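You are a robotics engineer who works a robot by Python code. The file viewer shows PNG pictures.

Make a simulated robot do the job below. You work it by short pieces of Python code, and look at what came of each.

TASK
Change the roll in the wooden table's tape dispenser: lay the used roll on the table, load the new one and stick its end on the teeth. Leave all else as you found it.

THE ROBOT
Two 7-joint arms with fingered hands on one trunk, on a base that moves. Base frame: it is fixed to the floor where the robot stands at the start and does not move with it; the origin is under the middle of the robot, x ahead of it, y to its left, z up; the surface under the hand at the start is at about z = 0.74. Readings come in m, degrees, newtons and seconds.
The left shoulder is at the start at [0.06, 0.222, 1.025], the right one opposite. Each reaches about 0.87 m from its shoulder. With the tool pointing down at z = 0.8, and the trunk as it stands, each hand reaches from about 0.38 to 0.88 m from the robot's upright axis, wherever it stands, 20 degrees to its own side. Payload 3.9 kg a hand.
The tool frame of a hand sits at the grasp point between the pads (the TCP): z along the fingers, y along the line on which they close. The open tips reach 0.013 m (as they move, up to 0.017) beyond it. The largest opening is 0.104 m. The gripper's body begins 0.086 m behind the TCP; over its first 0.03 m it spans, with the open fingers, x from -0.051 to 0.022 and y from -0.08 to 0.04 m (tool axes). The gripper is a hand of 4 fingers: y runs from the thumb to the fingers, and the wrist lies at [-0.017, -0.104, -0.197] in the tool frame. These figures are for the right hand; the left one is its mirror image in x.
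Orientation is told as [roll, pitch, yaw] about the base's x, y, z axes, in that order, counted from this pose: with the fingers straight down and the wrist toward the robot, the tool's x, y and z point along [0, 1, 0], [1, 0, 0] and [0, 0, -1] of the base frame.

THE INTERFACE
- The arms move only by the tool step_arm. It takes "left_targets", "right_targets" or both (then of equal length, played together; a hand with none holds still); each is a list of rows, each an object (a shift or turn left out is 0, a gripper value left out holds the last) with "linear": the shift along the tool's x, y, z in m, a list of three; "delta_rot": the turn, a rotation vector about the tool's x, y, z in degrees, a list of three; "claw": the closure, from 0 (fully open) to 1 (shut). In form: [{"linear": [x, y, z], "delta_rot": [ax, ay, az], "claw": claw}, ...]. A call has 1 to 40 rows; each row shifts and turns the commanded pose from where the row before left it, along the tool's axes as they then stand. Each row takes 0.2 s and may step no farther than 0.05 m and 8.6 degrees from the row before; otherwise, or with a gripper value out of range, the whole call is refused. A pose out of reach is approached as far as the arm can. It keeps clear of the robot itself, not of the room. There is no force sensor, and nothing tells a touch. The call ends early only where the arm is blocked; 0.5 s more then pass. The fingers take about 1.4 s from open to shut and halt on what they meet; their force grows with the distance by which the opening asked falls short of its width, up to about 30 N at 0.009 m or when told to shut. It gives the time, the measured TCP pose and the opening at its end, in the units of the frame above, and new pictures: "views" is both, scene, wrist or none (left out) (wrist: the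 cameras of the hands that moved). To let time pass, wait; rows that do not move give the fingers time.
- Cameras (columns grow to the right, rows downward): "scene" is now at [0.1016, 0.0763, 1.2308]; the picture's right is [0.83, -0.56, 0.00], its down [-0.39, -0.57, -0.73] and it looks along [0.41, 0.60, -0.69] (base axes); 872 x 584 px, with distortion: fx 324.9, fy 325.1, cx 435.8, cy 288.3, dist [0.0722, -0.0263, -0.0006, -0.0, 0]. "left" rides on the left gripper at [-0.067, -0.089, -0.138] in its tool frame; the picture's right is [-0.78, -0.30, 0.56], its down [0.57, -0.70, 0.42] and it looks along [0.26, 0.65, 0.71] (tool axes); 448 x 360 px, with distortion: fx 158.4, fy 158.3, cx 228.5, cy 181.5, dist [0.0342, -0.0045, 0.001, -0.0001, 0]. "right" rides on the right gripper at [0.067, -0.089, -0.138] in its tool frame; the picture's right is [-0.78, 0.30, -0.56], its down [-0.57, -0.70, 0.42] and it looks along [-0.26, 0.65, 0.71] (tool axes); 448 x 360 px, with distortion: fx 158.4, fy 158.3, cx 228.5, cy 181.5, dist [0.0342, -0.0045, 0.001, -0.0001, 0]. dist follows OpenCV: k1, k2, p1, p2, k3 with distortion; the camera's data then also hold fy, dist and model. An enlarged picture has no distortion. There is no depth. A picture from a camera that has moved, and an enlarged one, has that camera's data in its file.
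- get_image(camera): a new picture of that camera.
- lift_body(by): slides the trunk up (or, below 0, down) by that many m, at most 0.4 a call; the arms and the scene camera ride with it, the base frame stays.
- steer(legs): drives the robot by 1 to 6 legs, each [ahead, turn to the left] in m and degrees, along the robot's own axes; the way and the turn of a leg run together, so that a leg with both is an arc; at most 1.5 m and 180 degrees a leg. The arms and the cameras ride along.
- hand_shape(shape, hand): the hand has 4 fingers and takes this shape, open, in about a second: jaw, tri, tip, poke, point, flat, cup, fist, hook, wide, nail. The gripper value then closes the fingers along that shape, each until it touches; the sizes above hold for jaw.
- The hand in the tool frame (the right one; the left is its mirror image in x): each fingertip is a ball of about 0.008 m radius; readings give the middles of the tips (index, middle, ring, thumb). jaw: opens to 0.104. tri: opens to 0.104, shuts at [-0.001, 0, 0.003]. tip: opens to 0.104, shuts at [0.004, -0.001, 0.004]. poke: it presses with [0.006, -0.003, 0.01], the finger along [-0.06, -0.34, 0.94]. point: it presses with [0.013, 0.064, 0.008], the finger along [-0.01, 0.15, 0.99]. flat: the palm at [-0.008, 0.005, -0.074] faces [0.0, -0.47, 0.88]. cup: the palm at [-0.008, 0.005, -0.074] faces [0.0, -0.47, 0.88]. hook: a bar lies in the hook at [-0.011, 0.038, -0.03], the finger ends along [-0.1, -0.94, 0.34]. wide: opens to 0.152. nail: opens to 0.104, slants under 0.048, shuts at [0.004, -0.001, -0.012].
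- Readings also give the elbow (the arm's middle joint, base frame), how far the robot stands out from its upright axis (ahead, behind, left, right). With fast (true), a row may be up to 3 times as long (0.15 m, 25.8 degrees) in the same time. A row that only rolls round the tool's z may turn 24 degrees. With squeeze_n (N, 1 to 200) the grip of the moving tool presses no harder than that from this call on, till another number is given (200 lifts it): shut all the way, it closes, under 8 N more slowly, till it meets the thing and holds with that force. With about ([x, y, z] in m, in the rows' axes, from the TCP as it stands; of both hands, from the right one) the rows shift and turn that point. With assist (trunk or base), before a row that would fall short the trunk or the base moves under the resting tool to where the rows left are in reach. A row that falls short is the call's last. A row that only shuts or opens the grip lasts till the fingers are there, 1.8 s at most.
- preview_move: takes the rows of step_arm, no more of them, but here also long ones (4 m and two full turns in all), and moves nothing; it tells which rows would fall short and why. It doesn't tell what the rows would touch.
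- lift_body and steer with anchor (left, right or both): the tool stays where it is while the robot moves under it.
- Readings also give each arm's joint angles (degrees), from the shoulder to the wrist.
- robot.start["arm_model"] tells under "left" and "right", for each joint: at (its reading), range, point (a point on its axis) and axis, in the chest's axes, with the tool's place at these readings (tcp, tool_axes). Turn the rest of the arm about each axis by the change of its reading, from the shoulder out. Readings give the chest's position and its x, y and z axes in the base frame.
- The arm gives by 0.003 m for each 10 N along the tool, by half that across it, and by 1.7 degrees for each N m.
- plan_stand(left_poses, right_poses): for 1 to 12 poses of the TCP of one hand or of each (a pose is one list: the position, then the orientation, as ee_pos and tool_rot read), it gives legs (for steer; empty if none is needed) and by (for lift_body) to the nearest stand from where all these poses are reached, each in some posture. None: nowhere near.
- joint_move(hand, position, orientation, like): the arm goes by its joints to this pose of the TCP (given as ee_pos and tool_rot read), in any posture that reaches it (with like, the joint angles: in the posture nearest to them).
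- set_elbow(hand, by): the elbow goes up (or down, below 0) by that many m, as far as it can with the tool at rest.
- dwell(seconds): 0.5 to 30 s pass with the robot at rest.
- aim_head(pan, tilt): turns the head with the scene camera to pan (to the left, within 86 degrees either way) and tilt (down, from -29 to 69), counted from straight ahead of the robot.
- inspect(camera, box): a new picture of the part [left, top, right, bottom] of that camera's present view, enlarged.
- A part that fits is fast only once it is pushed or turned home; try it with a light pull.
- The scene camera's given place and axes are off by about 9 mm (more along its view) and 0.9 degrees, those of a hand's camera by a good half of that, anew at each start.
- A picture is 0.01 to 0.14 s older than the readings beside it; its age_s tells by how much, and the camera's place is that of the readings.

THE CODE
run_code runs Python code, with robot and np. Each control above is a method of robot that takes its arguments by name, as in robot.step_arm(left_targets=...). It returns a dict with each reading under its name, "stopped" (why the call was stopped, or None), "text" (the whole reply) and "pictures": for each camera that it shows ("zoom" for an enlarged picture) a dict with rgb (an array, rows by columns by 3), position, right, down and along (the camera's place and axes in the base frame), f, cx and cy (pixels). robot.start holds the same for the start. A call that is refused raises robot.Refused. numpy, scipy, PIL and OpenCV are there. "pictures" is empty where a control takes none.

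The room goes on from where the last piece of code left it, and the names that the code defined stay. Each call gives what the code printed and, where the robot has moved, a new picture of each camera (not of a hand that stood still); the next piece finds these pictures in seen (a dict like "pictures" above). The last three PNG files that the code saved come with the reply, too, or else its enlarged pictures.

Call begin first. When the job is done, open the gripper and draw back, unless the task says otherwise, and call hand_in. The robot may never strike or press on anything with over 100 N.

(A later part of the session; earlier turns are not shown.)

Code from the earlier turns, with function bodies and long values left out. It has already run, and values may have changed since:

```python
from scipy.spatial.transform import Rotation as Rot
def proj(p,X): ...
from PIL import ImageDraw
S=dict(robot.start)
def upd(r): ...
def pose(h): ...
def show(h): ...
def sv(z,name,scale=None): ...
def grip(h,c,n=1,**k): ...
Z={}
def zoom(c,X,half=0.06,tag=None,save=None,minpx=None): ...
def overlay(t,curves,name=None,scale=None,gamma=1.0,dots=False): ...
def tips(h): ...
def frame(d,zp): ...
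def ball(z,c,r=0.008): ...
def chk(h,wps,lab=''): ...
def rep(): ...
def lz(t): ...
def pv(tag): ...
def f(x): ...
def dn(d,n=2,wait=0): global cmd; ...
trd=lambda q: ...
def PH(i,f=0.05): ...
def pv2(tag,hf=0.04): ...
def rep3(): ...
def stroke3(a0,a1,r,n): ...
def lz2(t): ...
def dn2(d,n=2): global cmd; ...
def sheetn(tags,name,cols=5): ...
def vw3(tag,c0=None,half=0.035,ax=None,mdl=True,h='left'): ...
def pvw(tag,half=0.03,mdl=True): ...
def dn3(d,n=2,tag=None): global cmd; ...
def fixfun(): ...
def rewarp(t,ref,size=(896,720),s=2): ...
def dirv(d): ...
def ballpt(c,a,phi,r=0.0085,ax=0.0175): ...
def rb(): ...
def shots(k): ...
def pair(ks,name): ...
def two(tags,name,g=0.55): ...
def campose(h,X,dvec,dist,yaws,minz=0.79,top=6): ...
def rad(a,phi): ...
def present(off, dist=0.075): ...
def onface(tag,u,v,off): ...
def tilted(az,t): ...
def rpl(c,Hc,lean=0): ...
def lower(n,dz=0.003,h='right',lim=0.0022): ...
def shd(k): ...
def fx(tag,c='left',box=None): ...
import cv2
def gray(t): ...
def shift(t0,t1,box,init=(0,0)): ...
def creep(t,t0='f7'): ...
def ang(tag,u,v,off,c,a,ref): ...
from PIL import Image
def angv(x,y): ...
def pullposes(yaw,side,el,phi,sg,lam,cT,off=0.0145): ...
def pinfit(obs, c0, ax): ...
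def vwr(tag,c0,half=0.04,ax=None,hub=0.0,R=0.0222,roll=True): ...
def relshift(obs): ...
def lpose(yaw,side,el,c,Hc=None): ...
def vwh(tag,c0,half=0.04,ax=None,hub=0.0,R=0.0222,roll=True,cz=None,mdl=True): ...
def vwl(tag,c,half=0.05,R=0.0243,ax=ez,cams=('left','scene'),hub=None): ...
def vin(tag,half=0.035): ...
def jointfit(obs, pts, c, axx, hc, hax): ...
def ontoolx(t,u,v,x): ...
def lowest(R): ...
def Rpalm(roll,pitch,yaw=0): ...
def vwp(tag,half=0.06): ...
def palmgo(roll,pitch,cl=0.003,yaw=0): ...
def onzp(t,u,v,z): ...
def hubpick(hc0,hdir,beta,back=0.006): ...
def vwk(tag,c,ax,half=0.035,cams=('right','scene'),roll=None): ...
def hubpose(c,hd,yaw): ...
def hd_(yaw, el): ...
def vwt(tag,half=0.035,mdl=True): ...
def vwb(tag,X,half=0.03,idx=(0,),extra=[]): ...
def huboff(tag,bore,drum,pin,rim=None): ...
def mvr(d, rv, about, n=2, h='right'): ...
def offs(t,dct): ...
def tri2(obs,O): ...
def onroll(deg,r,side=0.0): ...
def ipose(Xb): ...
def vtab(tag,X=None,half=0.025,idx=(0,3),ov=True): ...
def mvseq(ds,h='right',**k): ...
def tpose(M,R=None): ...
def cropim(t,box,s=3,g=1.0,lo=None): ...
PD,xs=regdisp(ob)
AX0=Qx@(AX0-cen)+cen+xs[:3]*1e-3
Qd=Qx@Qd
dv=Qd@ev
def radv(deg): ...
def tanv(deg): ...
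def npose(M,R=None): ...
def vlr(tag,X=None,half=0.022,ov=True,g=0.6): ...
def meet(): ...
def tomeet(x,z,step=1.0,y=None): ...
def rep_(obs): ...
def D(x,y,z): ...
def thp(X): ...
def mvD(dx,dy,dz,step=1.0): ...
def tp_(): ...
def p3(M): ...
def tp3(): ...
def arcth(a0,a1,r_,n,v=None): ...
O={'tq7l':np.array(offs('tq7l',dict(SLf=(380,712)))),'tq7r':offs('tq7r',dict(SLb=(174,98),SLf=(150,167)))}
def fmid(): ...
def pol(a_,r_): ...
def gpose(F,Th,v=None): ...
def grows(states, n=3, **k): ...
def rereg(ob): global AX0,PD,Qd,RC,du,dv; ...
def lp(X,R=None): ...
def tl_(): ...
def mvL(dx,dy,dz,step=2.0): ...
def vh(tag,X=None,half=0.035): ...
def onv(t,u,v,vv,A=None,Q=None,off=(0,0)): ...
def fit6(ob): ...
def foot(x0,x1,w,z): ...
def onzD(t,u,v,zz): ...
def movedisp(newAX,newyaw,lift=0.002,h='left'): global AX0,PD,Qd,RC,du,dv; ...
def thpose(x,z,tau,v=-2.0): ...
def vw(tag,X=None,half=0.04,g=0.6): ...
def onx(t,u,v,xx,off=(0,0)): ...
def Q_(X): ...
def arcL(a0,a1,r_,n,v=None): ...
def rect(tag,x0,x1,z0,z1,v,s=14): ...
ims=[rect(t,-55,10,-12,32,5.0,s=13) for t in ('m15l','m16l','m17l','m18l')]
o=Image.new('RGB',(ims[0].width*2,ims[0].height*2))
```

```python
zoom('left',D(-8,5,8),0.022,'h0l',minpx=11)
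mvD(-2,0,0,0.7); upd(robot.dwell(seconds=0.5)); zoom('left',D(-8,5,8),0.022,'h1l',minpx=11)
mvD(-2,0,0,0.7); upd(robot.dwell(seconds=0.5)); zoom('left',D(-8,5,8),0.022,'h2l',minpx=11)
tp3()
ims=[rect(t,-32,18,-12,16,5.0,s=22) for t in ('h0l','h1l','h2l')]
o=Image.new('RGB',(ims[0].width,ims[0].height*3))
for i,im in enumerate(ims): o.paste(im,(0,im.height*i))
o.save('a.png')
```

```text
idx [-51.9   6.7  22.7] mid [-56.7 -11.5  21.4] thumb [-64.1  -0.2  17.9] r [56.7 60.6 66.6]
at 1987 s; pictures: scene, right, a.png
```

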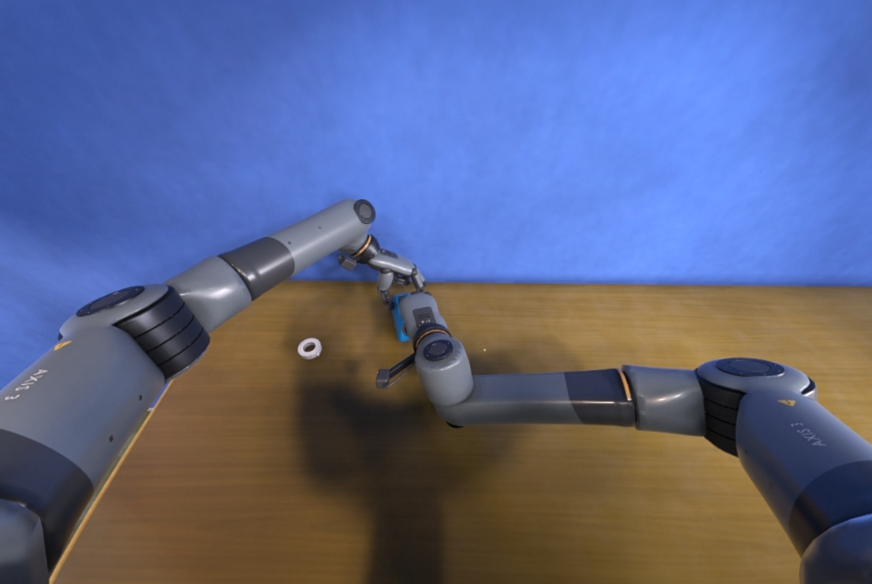

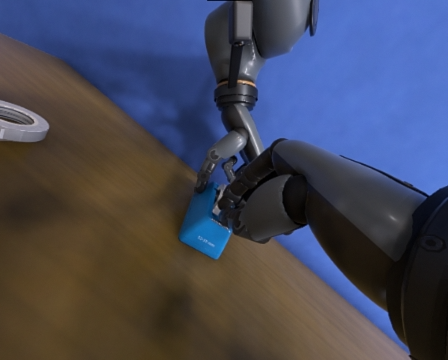

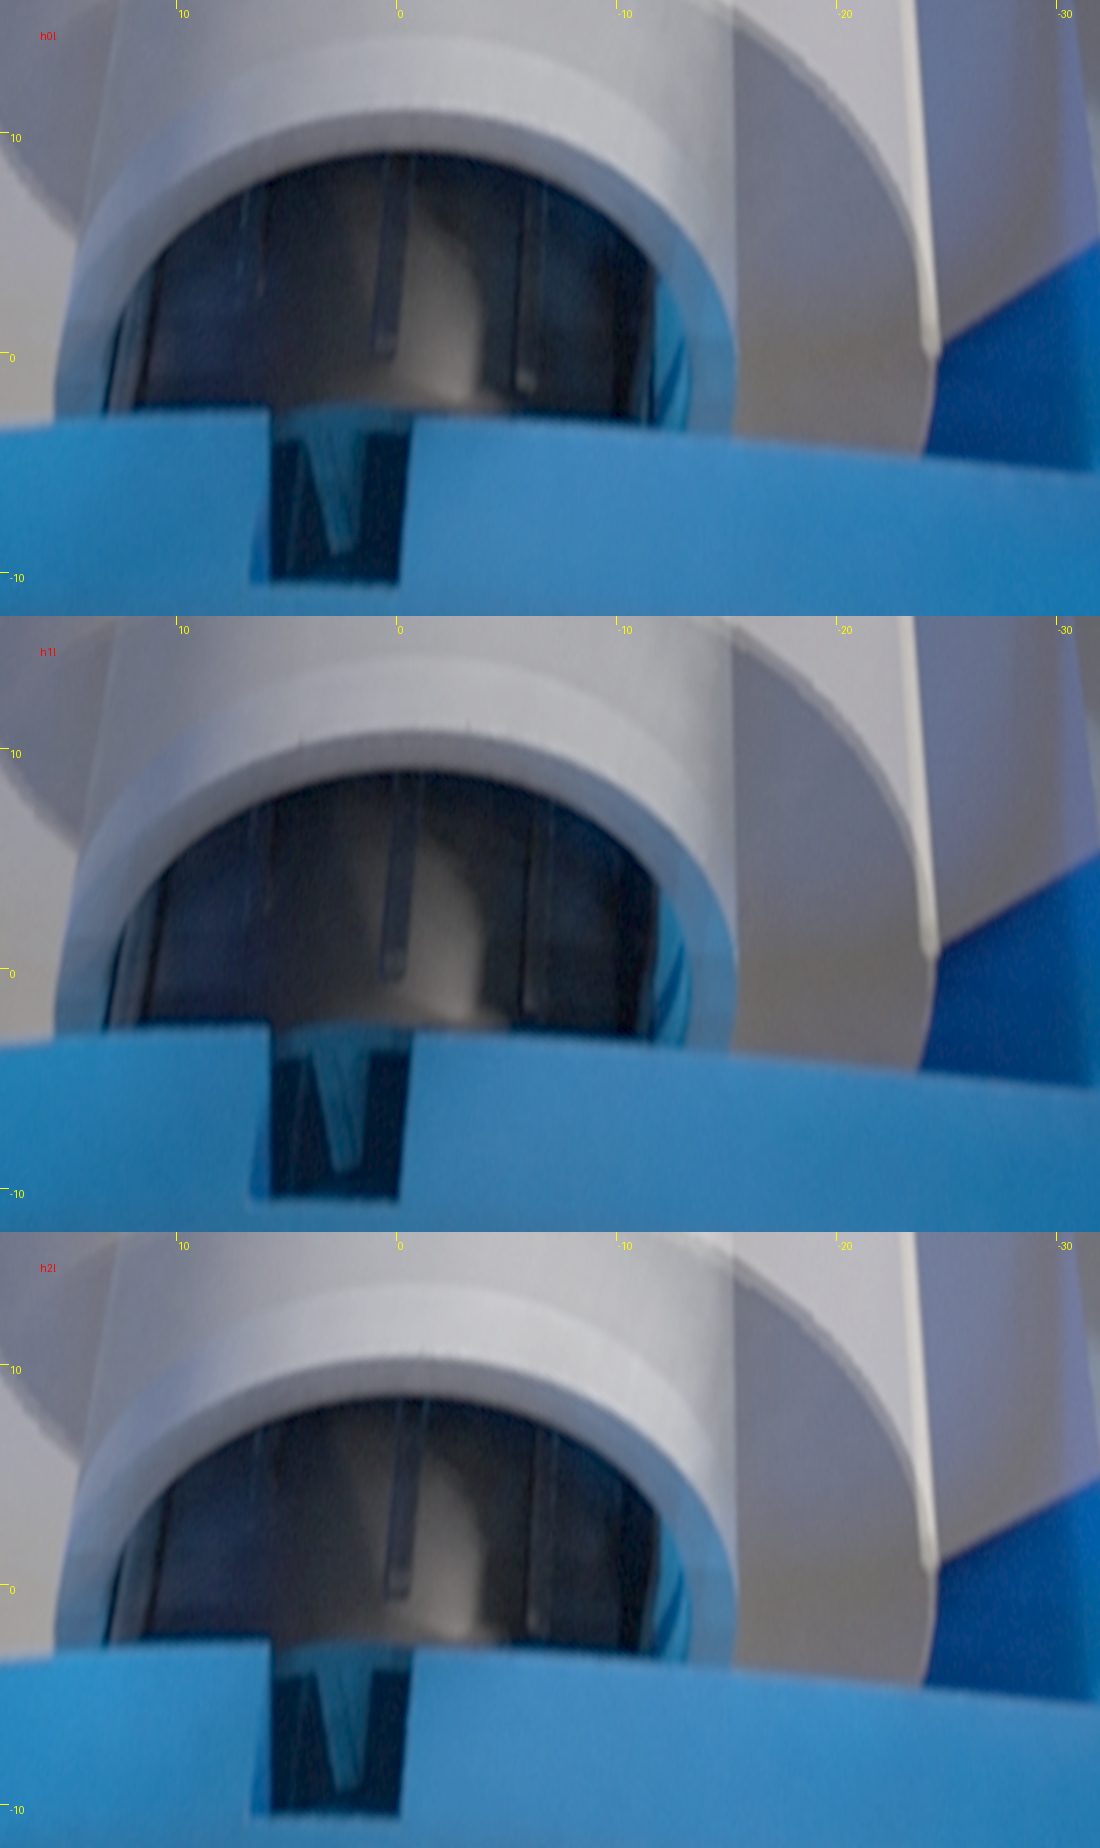

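```python
p,R=pose('right')
Rt=frame(tanv(-51),-radv(-51)); chk('right',[(p+Qd@np.array([-6,0,-3])*1e-3,Rt),(p+Qd@np.array([-8,0,-10])*1e-3,Rt)])
rv=np.degrees(Rot.from_matrix(Rt@R.T).as_rotvec()); print(rv,dv)
Pp=D(-57,0,19.5)
mvr(Qd@np.array([-3.5,0,1])*1e-3,dv*(-10),Pp,n=6); tp3()
mvr(Qd@np.array([-3.5,0,0])*1e-3,dv*(-10),D(-60.5,0,20.5),n=6); tp3(); show('right')
vw('m19',D(-52,0,10),0.034)
```

```text
right [ 46.  35. -93.  94. -51. -69. 120.] err 0.0 elb [ 0.43 -0.25  0.96] maxflex 101.0 min|q6| 65.0
[  5.0416 -19.4576  -0.1794] [-0.2535  0.9673  0.    ]
idx [-55.1   6.8  23.6] mid [-59.1 -12.   22.1] thumb [-65.1  -1.   18.4] r [59.9 63.1 67.7]
idx [-59.2   8.3  25.3] mid [-62.9 -10.5  23.1] thumb [-67.8   1.3  18.9] r [64.4 67.  70.4]
right pos [0.6977 0.1325 0.7974] rpy [ -0.1 -50.6  15. ] gap 0.0 q [45.3, 35.6, -90.7, 95.6, -50.5, -67.4, 117.7] elbow [ 0.4268 -0.2573  0.9558] t 1990.6
at 1991 s; pictures: scene, right, a.png
```

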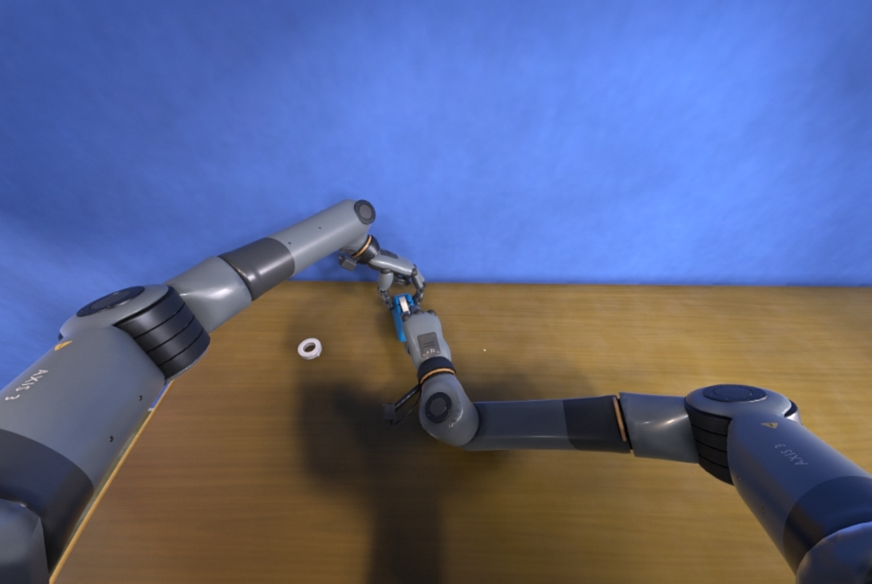

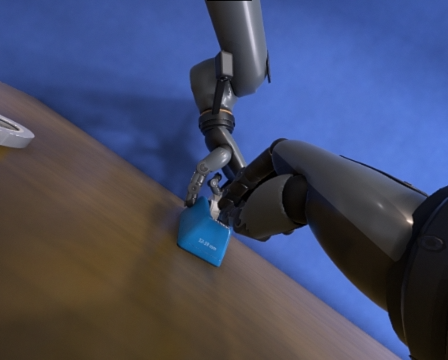

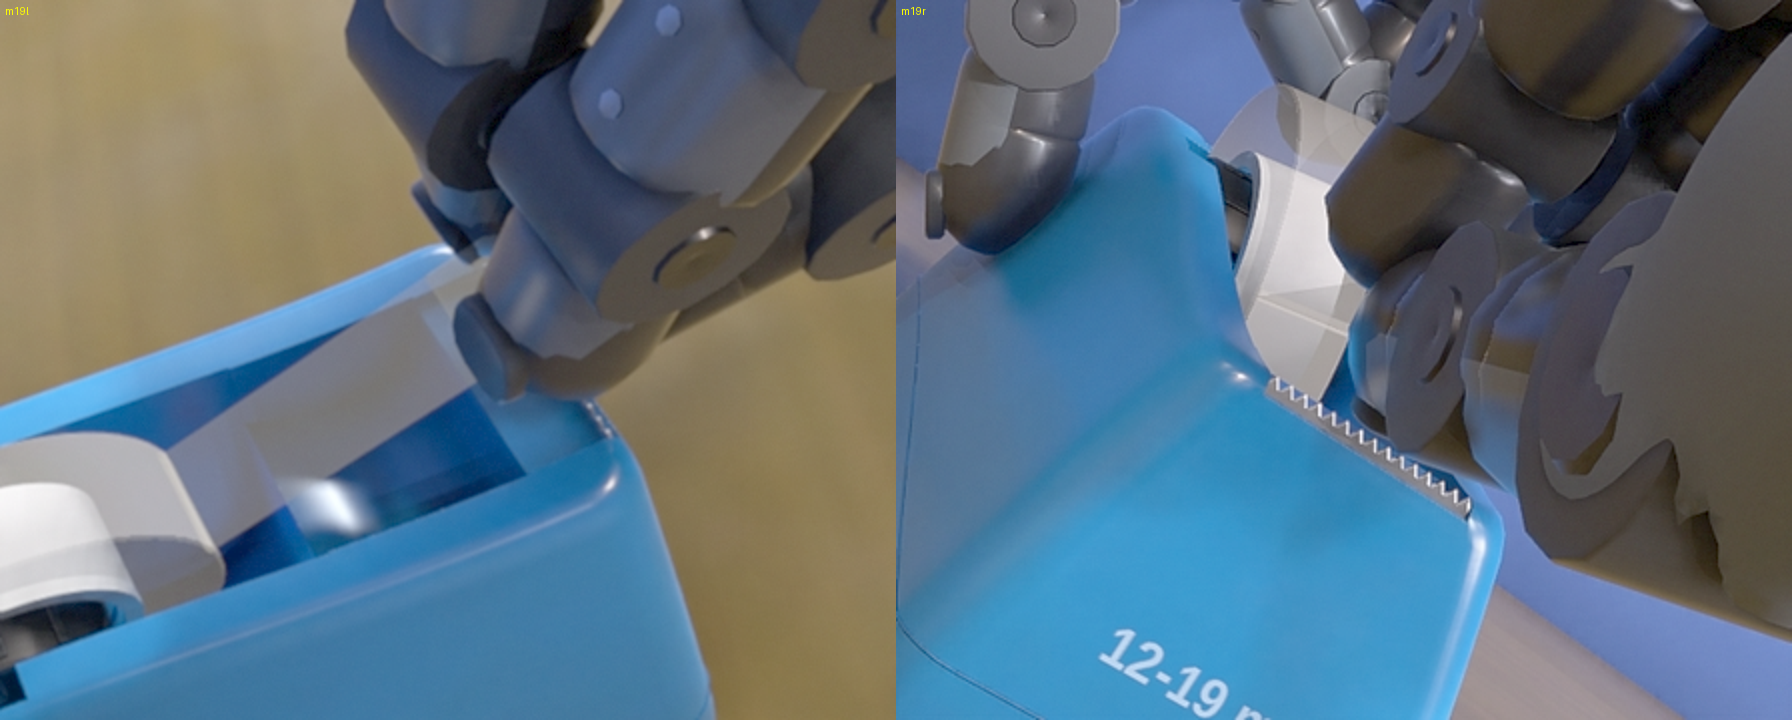

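```python
zoom('scene',D(-45,0,12),0.035,'m19s',minpx=11); zoom('left',D(-56,0,14),0.018,'m20l',minpx=11)
O['m19l']=offs('m19l',{'FL':(526,474),'TL':(609,434)})
for v in (-5,-6.5,-8): print(v,onv('m19l',430,290,v,off=O['m19l']).round(1),onv('m19l',166,450,v,off=O['m19l']).round(1))
sv(Z['m19s'],'a.png'); two(['m20l'],'b.png',0.7)
```

```text
m19l [[-5.0, 5.6], [-1.9, 4.9]]
-5 [-52.9  -5.   16.9] [-24.5  -5.    9. ]
-6.5 [-53.5  -6.5  14.8] [-24.7  -6.5   6.7]
-8 [-54.   -8.   12.7] [-24.8  -8.    4.5]
at 1991 s; pictures: a.png, b.png
```

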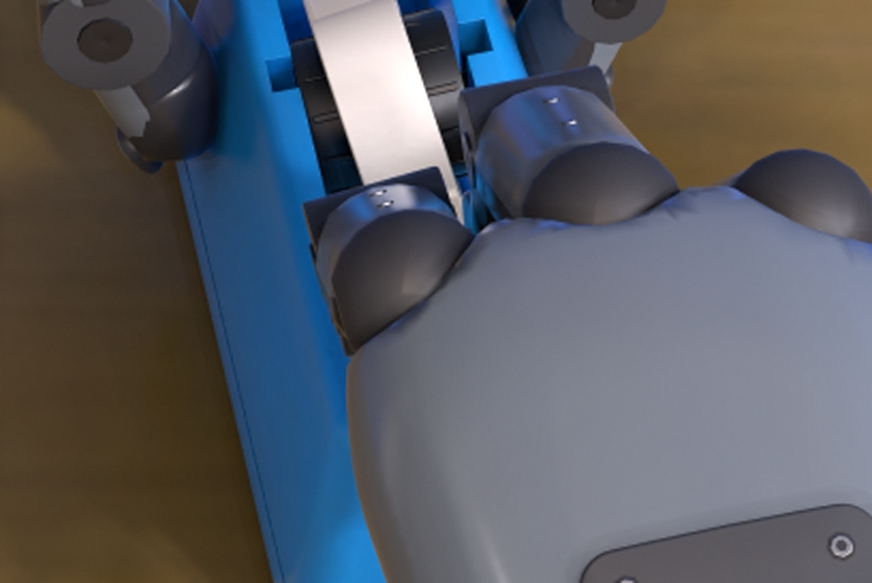

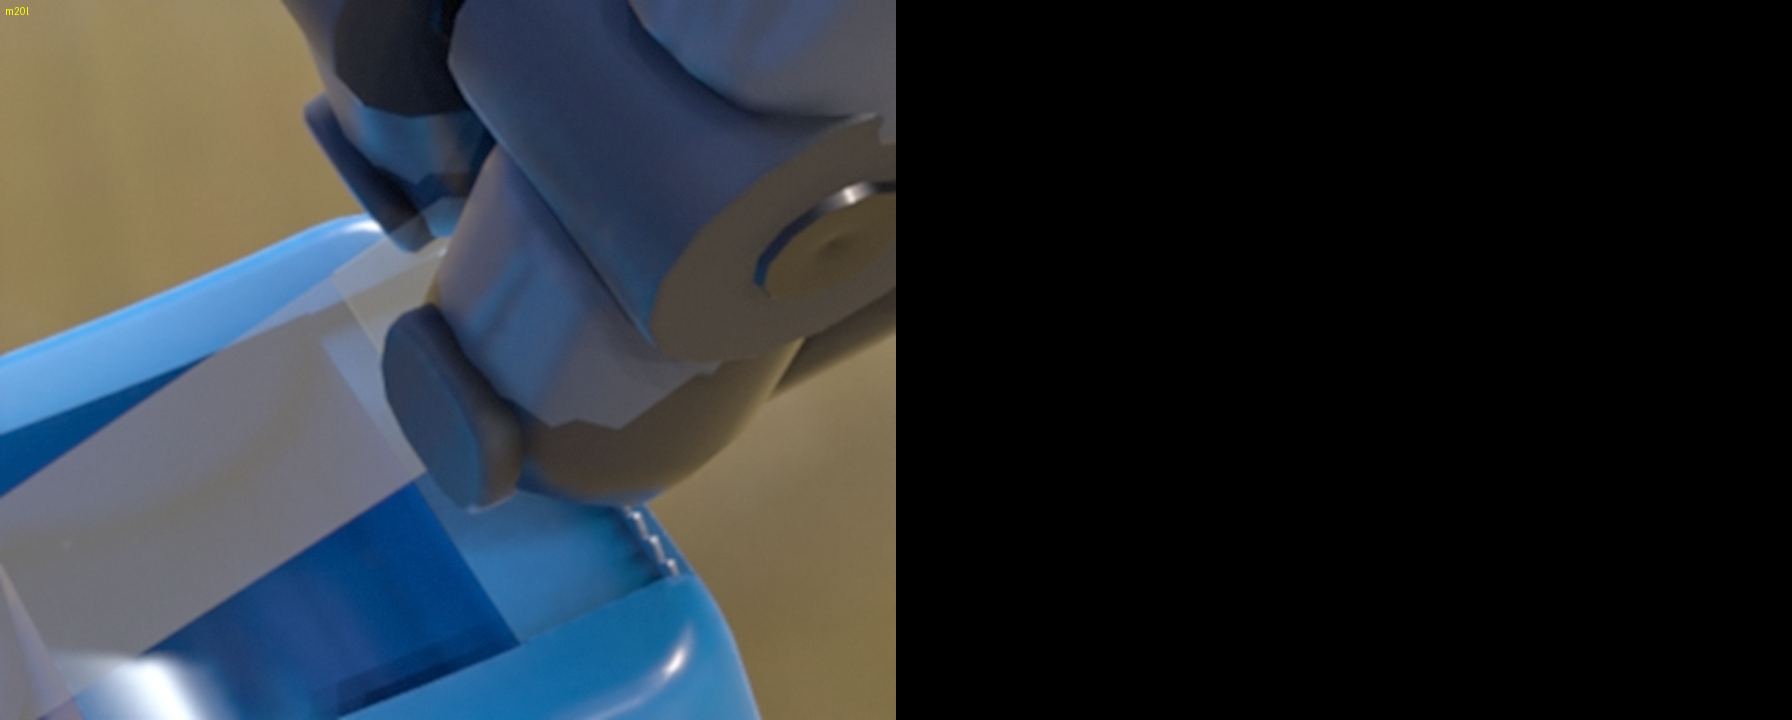

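```python
mvD(-4,-0.5,-4,0.8); tp3()
vw('m21',D(-55,0,10),0.024)
mvD(-2,0,-3,0.7); tp3()
vw('m22',D(-55,0,10),0.024)
two(['m21l','m21r','m22l','m22r'],'a.png',0.65)
```

```text
idx [-63.4   6.1  20.8] mid [-67.  -12.8  18.6] thumb [-71.4  -0.6  13.7] r [66.7 69.6 72.7]
idx [-68.1   6.9  16.7] mid [-71.2 -12.4  15.6] thumb [-72.7  -0.8  15.4] r [70.1 72.9 74.3]
at 1994 s; pictures: scene, right, a.png
```

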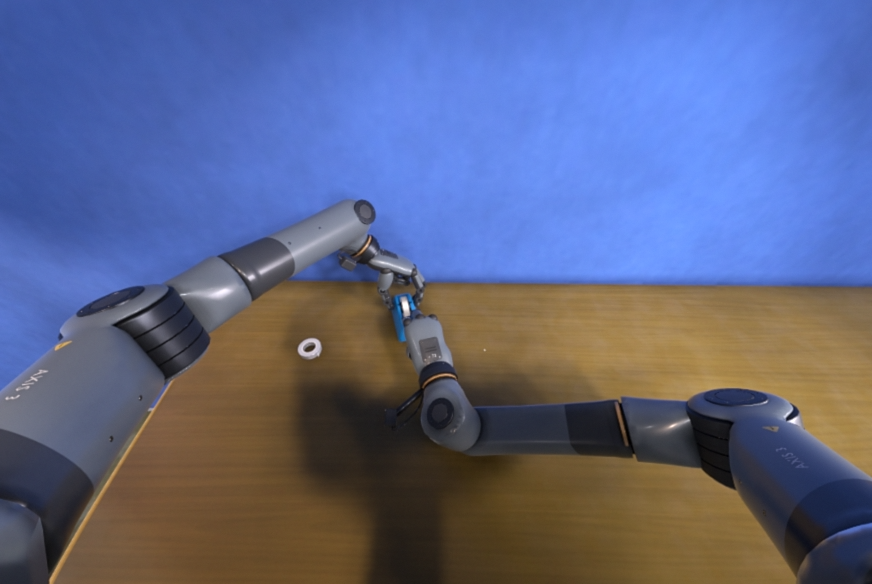

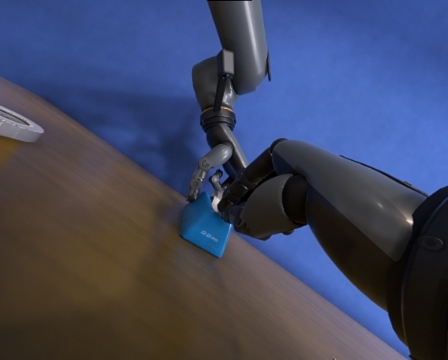

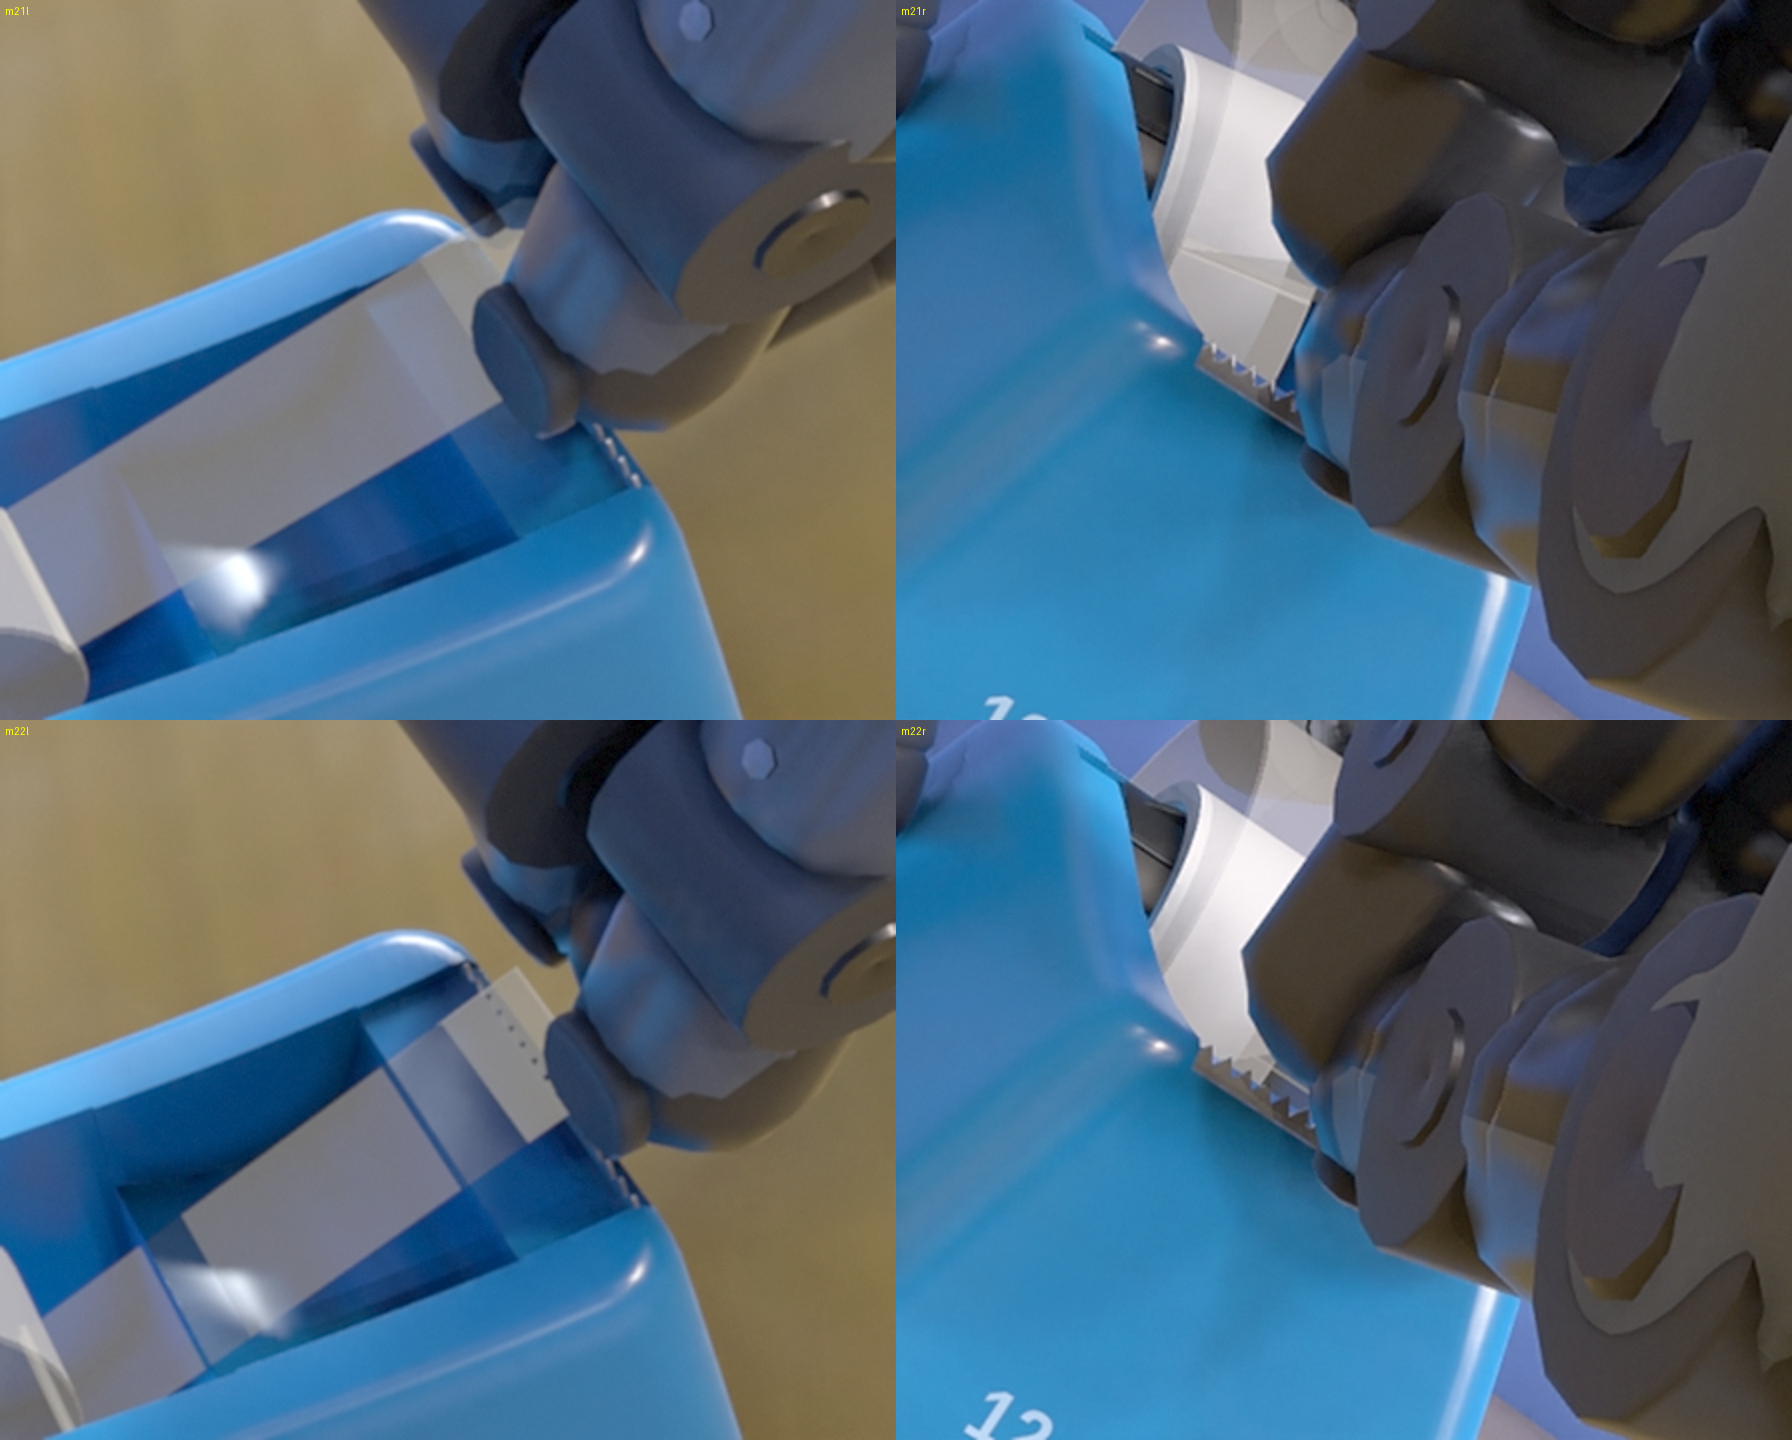

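```python
mvD(-2,0,6,1.0); mvD(-6,0,10,2.0)
grip('right',0.88); upd(robot.dwell(seconds=0.5)); tp3()
vw('m23',D(-48,0,6),0.028)
zoom('left',D(-59,0,6),0.012,'m24l',minpx=9); zoom('right',D(-59,0,6),0.012,'m24r',minpx=9)
two(['m23l','m23r','m24l','m24r'],'a.png',0.65)
```

```text
idx [-69.8   7.   39.2] mid [-70.6 -12.8  39.7] thumb [-90.7  -2.2  18.2] r [80.1 81.  92.5]
at 1998 s; pictures: scene, right, a.png
```

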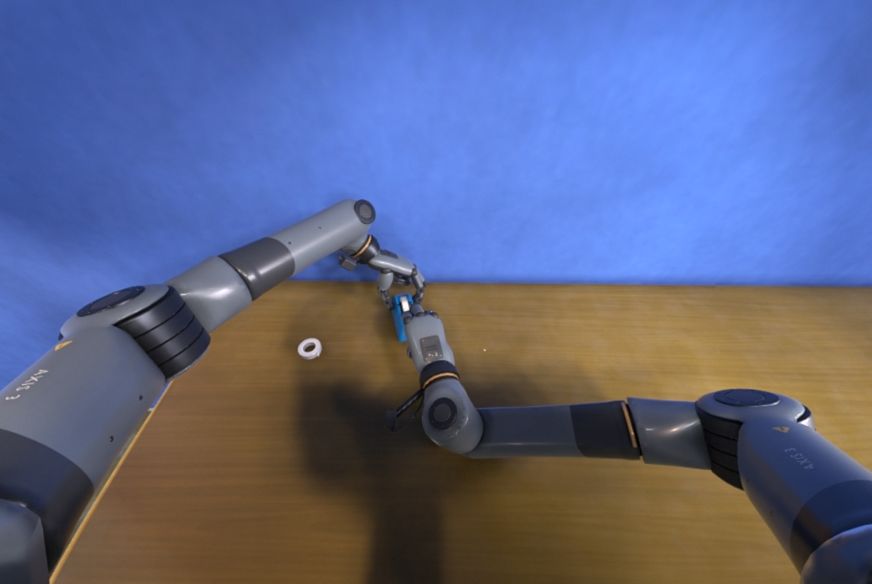

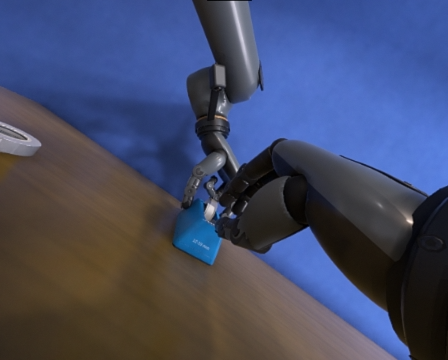

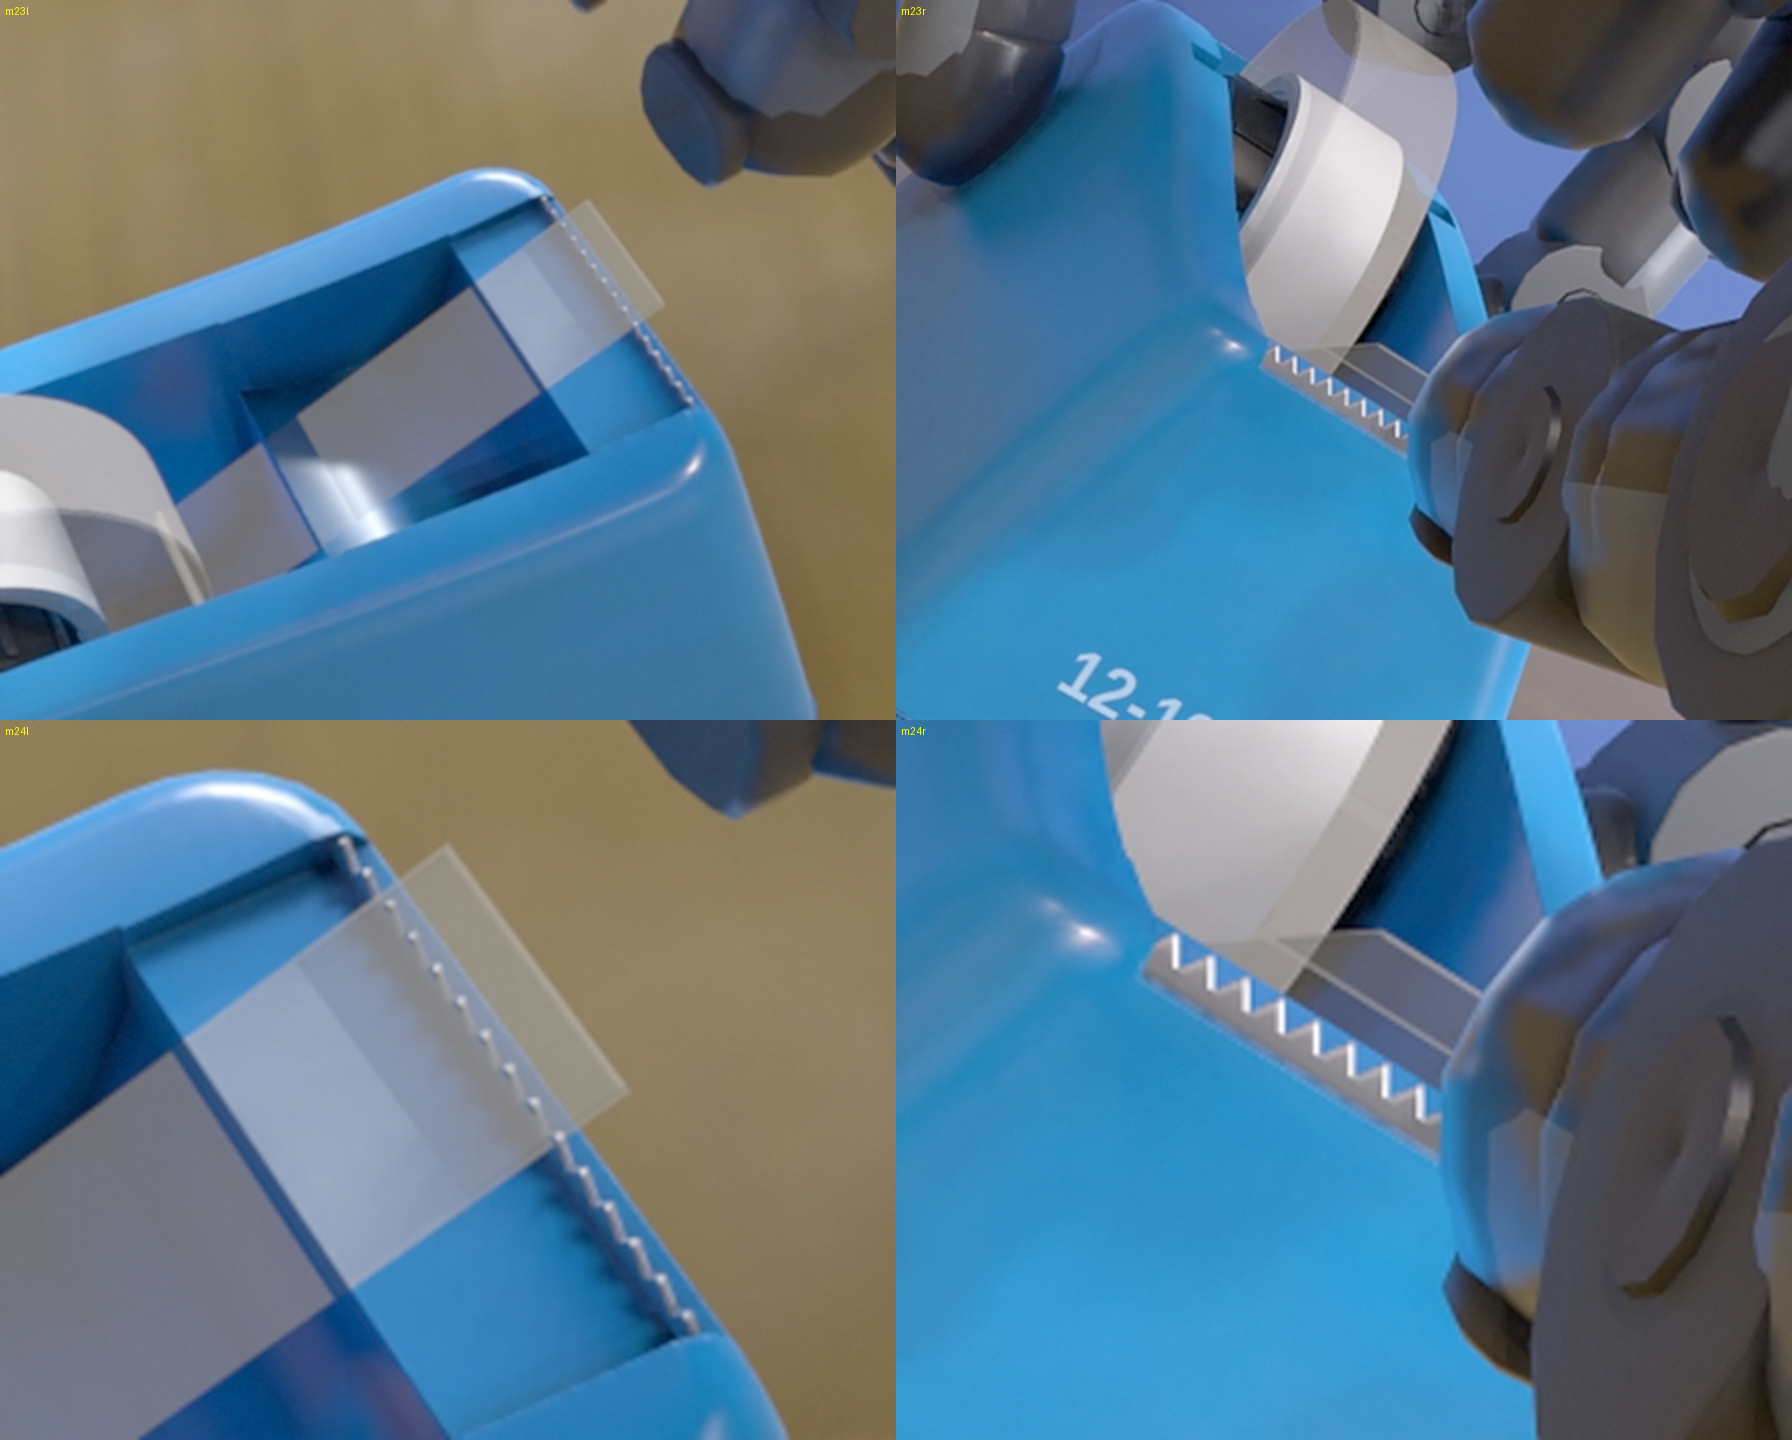

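```python
O['m24l']=offs('m24l',{'TR':(345,122),'TL':(690,597),'FR':(130,238)}); O['m24r']=offs('m24r',{'TL':(279,216)})
o=rep_({'tipL':[('m24l',628,372),('m24r',486,210)],'rootL':[('m24l',470,475),('m24r',369,217)]})
print(Q_(PD['TL']),Q_(PD['TR']),Q_(PD['FL']),Q_(PD['FR']))
```

```text
m24l [[-11.1, 8.5], [-7.5, 11.2], [-14.7, 14.2]]
m24r [[12.0, 5.3]]
tipL [-62.9   5.2  11.8] r 64.0 ang -79.4 [0. 0.]
rootL [-57.6   6.    8.7] r 58.2 ang -81.4 [1.1 1.1]
[-61.6  11.    7.4] [-61.5 -11.    7.2] [-54.0723  11.1857   6.3931] [-53.9194 -11.152    5.9805]
at 1998 s; pictures: none, as the robot has not moved
```

```python
mvD(-12,0,28,4.0)
upd(robot.hand_shape(shape='poke',hand='right')); S['right_shape']='poke'
upd(robot.dwell(seconds=0.5)); show('right')
t=Q_(tips('right')); print(t.round(1))
d=np.array([-59.5,-0.7,27])-t[0]; print(d)
mvD(*d,3.0); t=Q_(tips('right')); print(t.round(1))
vw('m25',D(-57,0,15),0.028)
```

```text
right pos [0.672  0.1233 0.8353] rpy [ -0.2 -50.6  15.1] gap 0.0 q [44.6, 40.0, -89.4, 106.3, -48.6, -70.4, 111.7] elbow [ 0.4202 -0.2788  0.9652] t 2002.4
[[-102.5    4.5   52.6]
 [-132.3  -12.6   85.7]
 [-139.9  -32.1   88.6]
 [-122.6   16.2   81.4]]
[ 42.9685  -5.2121 -25.6015]
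[[-62.3   1.9  25.6]
 [-89.4 -15.7  59.8]
 [-97.  -35.2  62.7]
 [-79.6  13.   55.5]]
at 2006 s; pictures: scene, right, a.png
```

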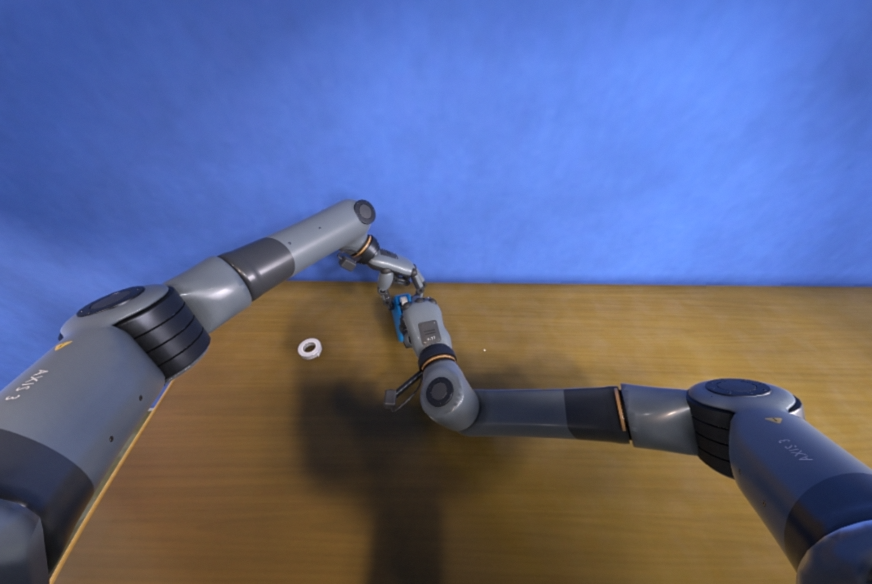

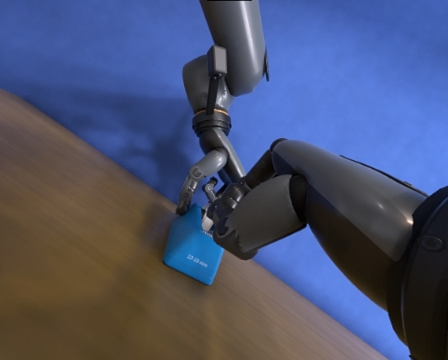

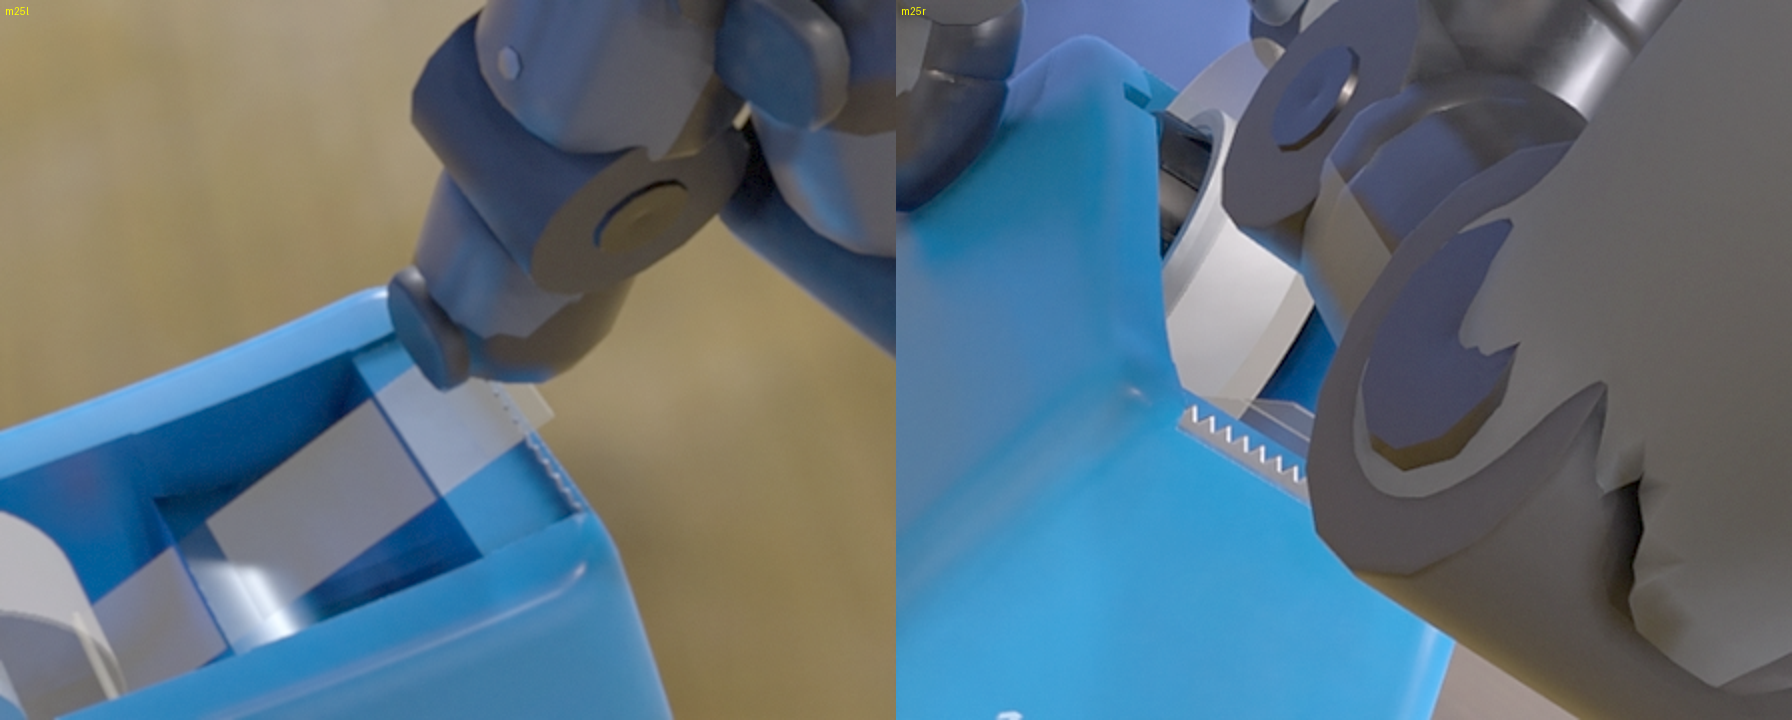

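```python
O['m25l']=offs('m25l',{'FL':(483,556),'TL':(580,510),'FR':(357,362)})
for v in (-2,0,2,4): print(v,onv('m25l',540,305,v,off=O['m25l']).round(1))
p,R=pose('right'); print('nominal',Q_(p+R@np.array([0.007,0,0.003])).round(1))
upd(robot.dwell(seconds=0.5)); print(Q_(tips('right')[0]).round(1)); p,R=pose('right'); print((R.T@(np.array(tips('right')[0])-p)*1e3).round(1))
z=Z['m25l']; overlay(z,[(ball(z,np.array(tips('right')[0])),(255,0,255))]+[(np.array([PD[k]]),(255,0,0)) for k in ('FL','FR','TL','TR')],'a.png',gamma=0.6)
```

```text
m25l [[-6.6, 7.0], [-3.2, 6.7], [-4.8, 6.1]]
-2 [-65.6  -2.   16.6]
0 [-64.5   0.   19.5]
2 [-63.5   2.   22.3]
4 [-62.4   4.   25.2]
nominal [-49.    2.3  31.8]
[-62.5   2.   25.5]
[  6.7 -13.2  -3.4]
at 2007 s; pictures: scene, a.png
```

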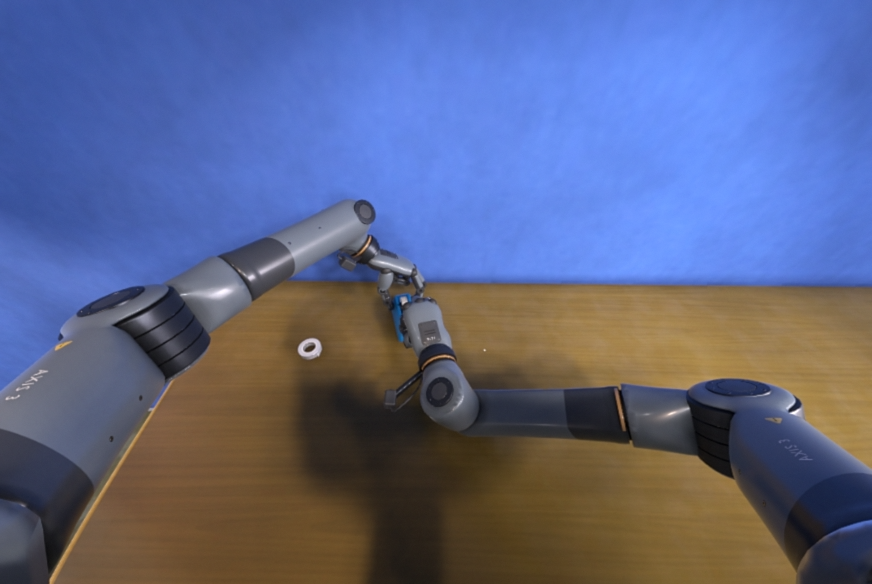

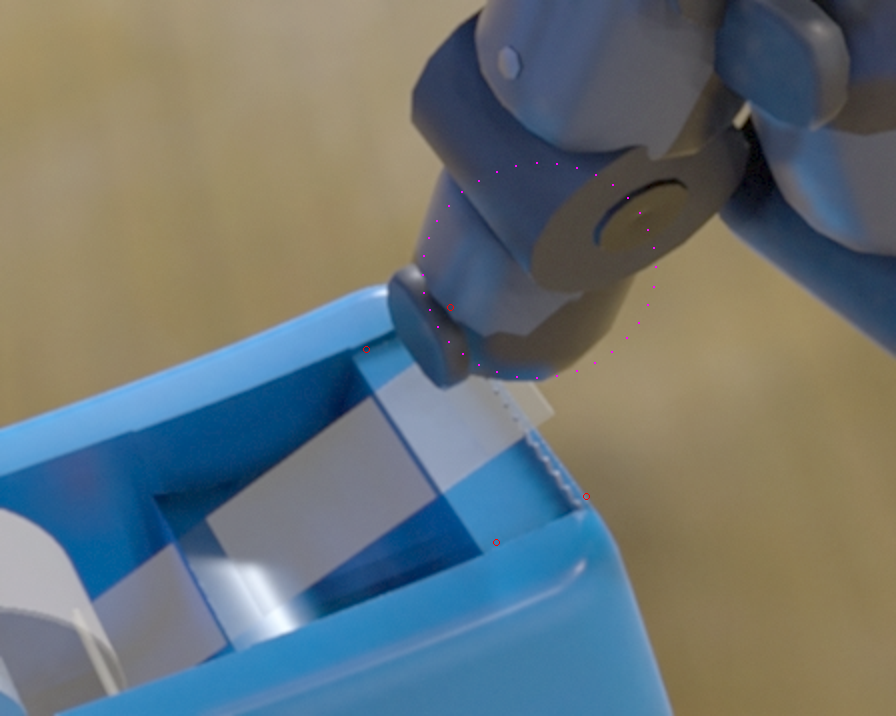

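```python
mvD(3.0,-2.3,-3,1.0); print(Q_(tips('right')[0]).round(1))
mvD(0,0,-5.5,0.7); print(Q_(tips('right')[0]).round(1))
vw('m26',D(-52,0,8),0.028)
```

```text
[-57.8  -2.2  21.5]
[-59.3  -2.9  16.8]
at 2010 s; pictures: scene, right, a.png
```

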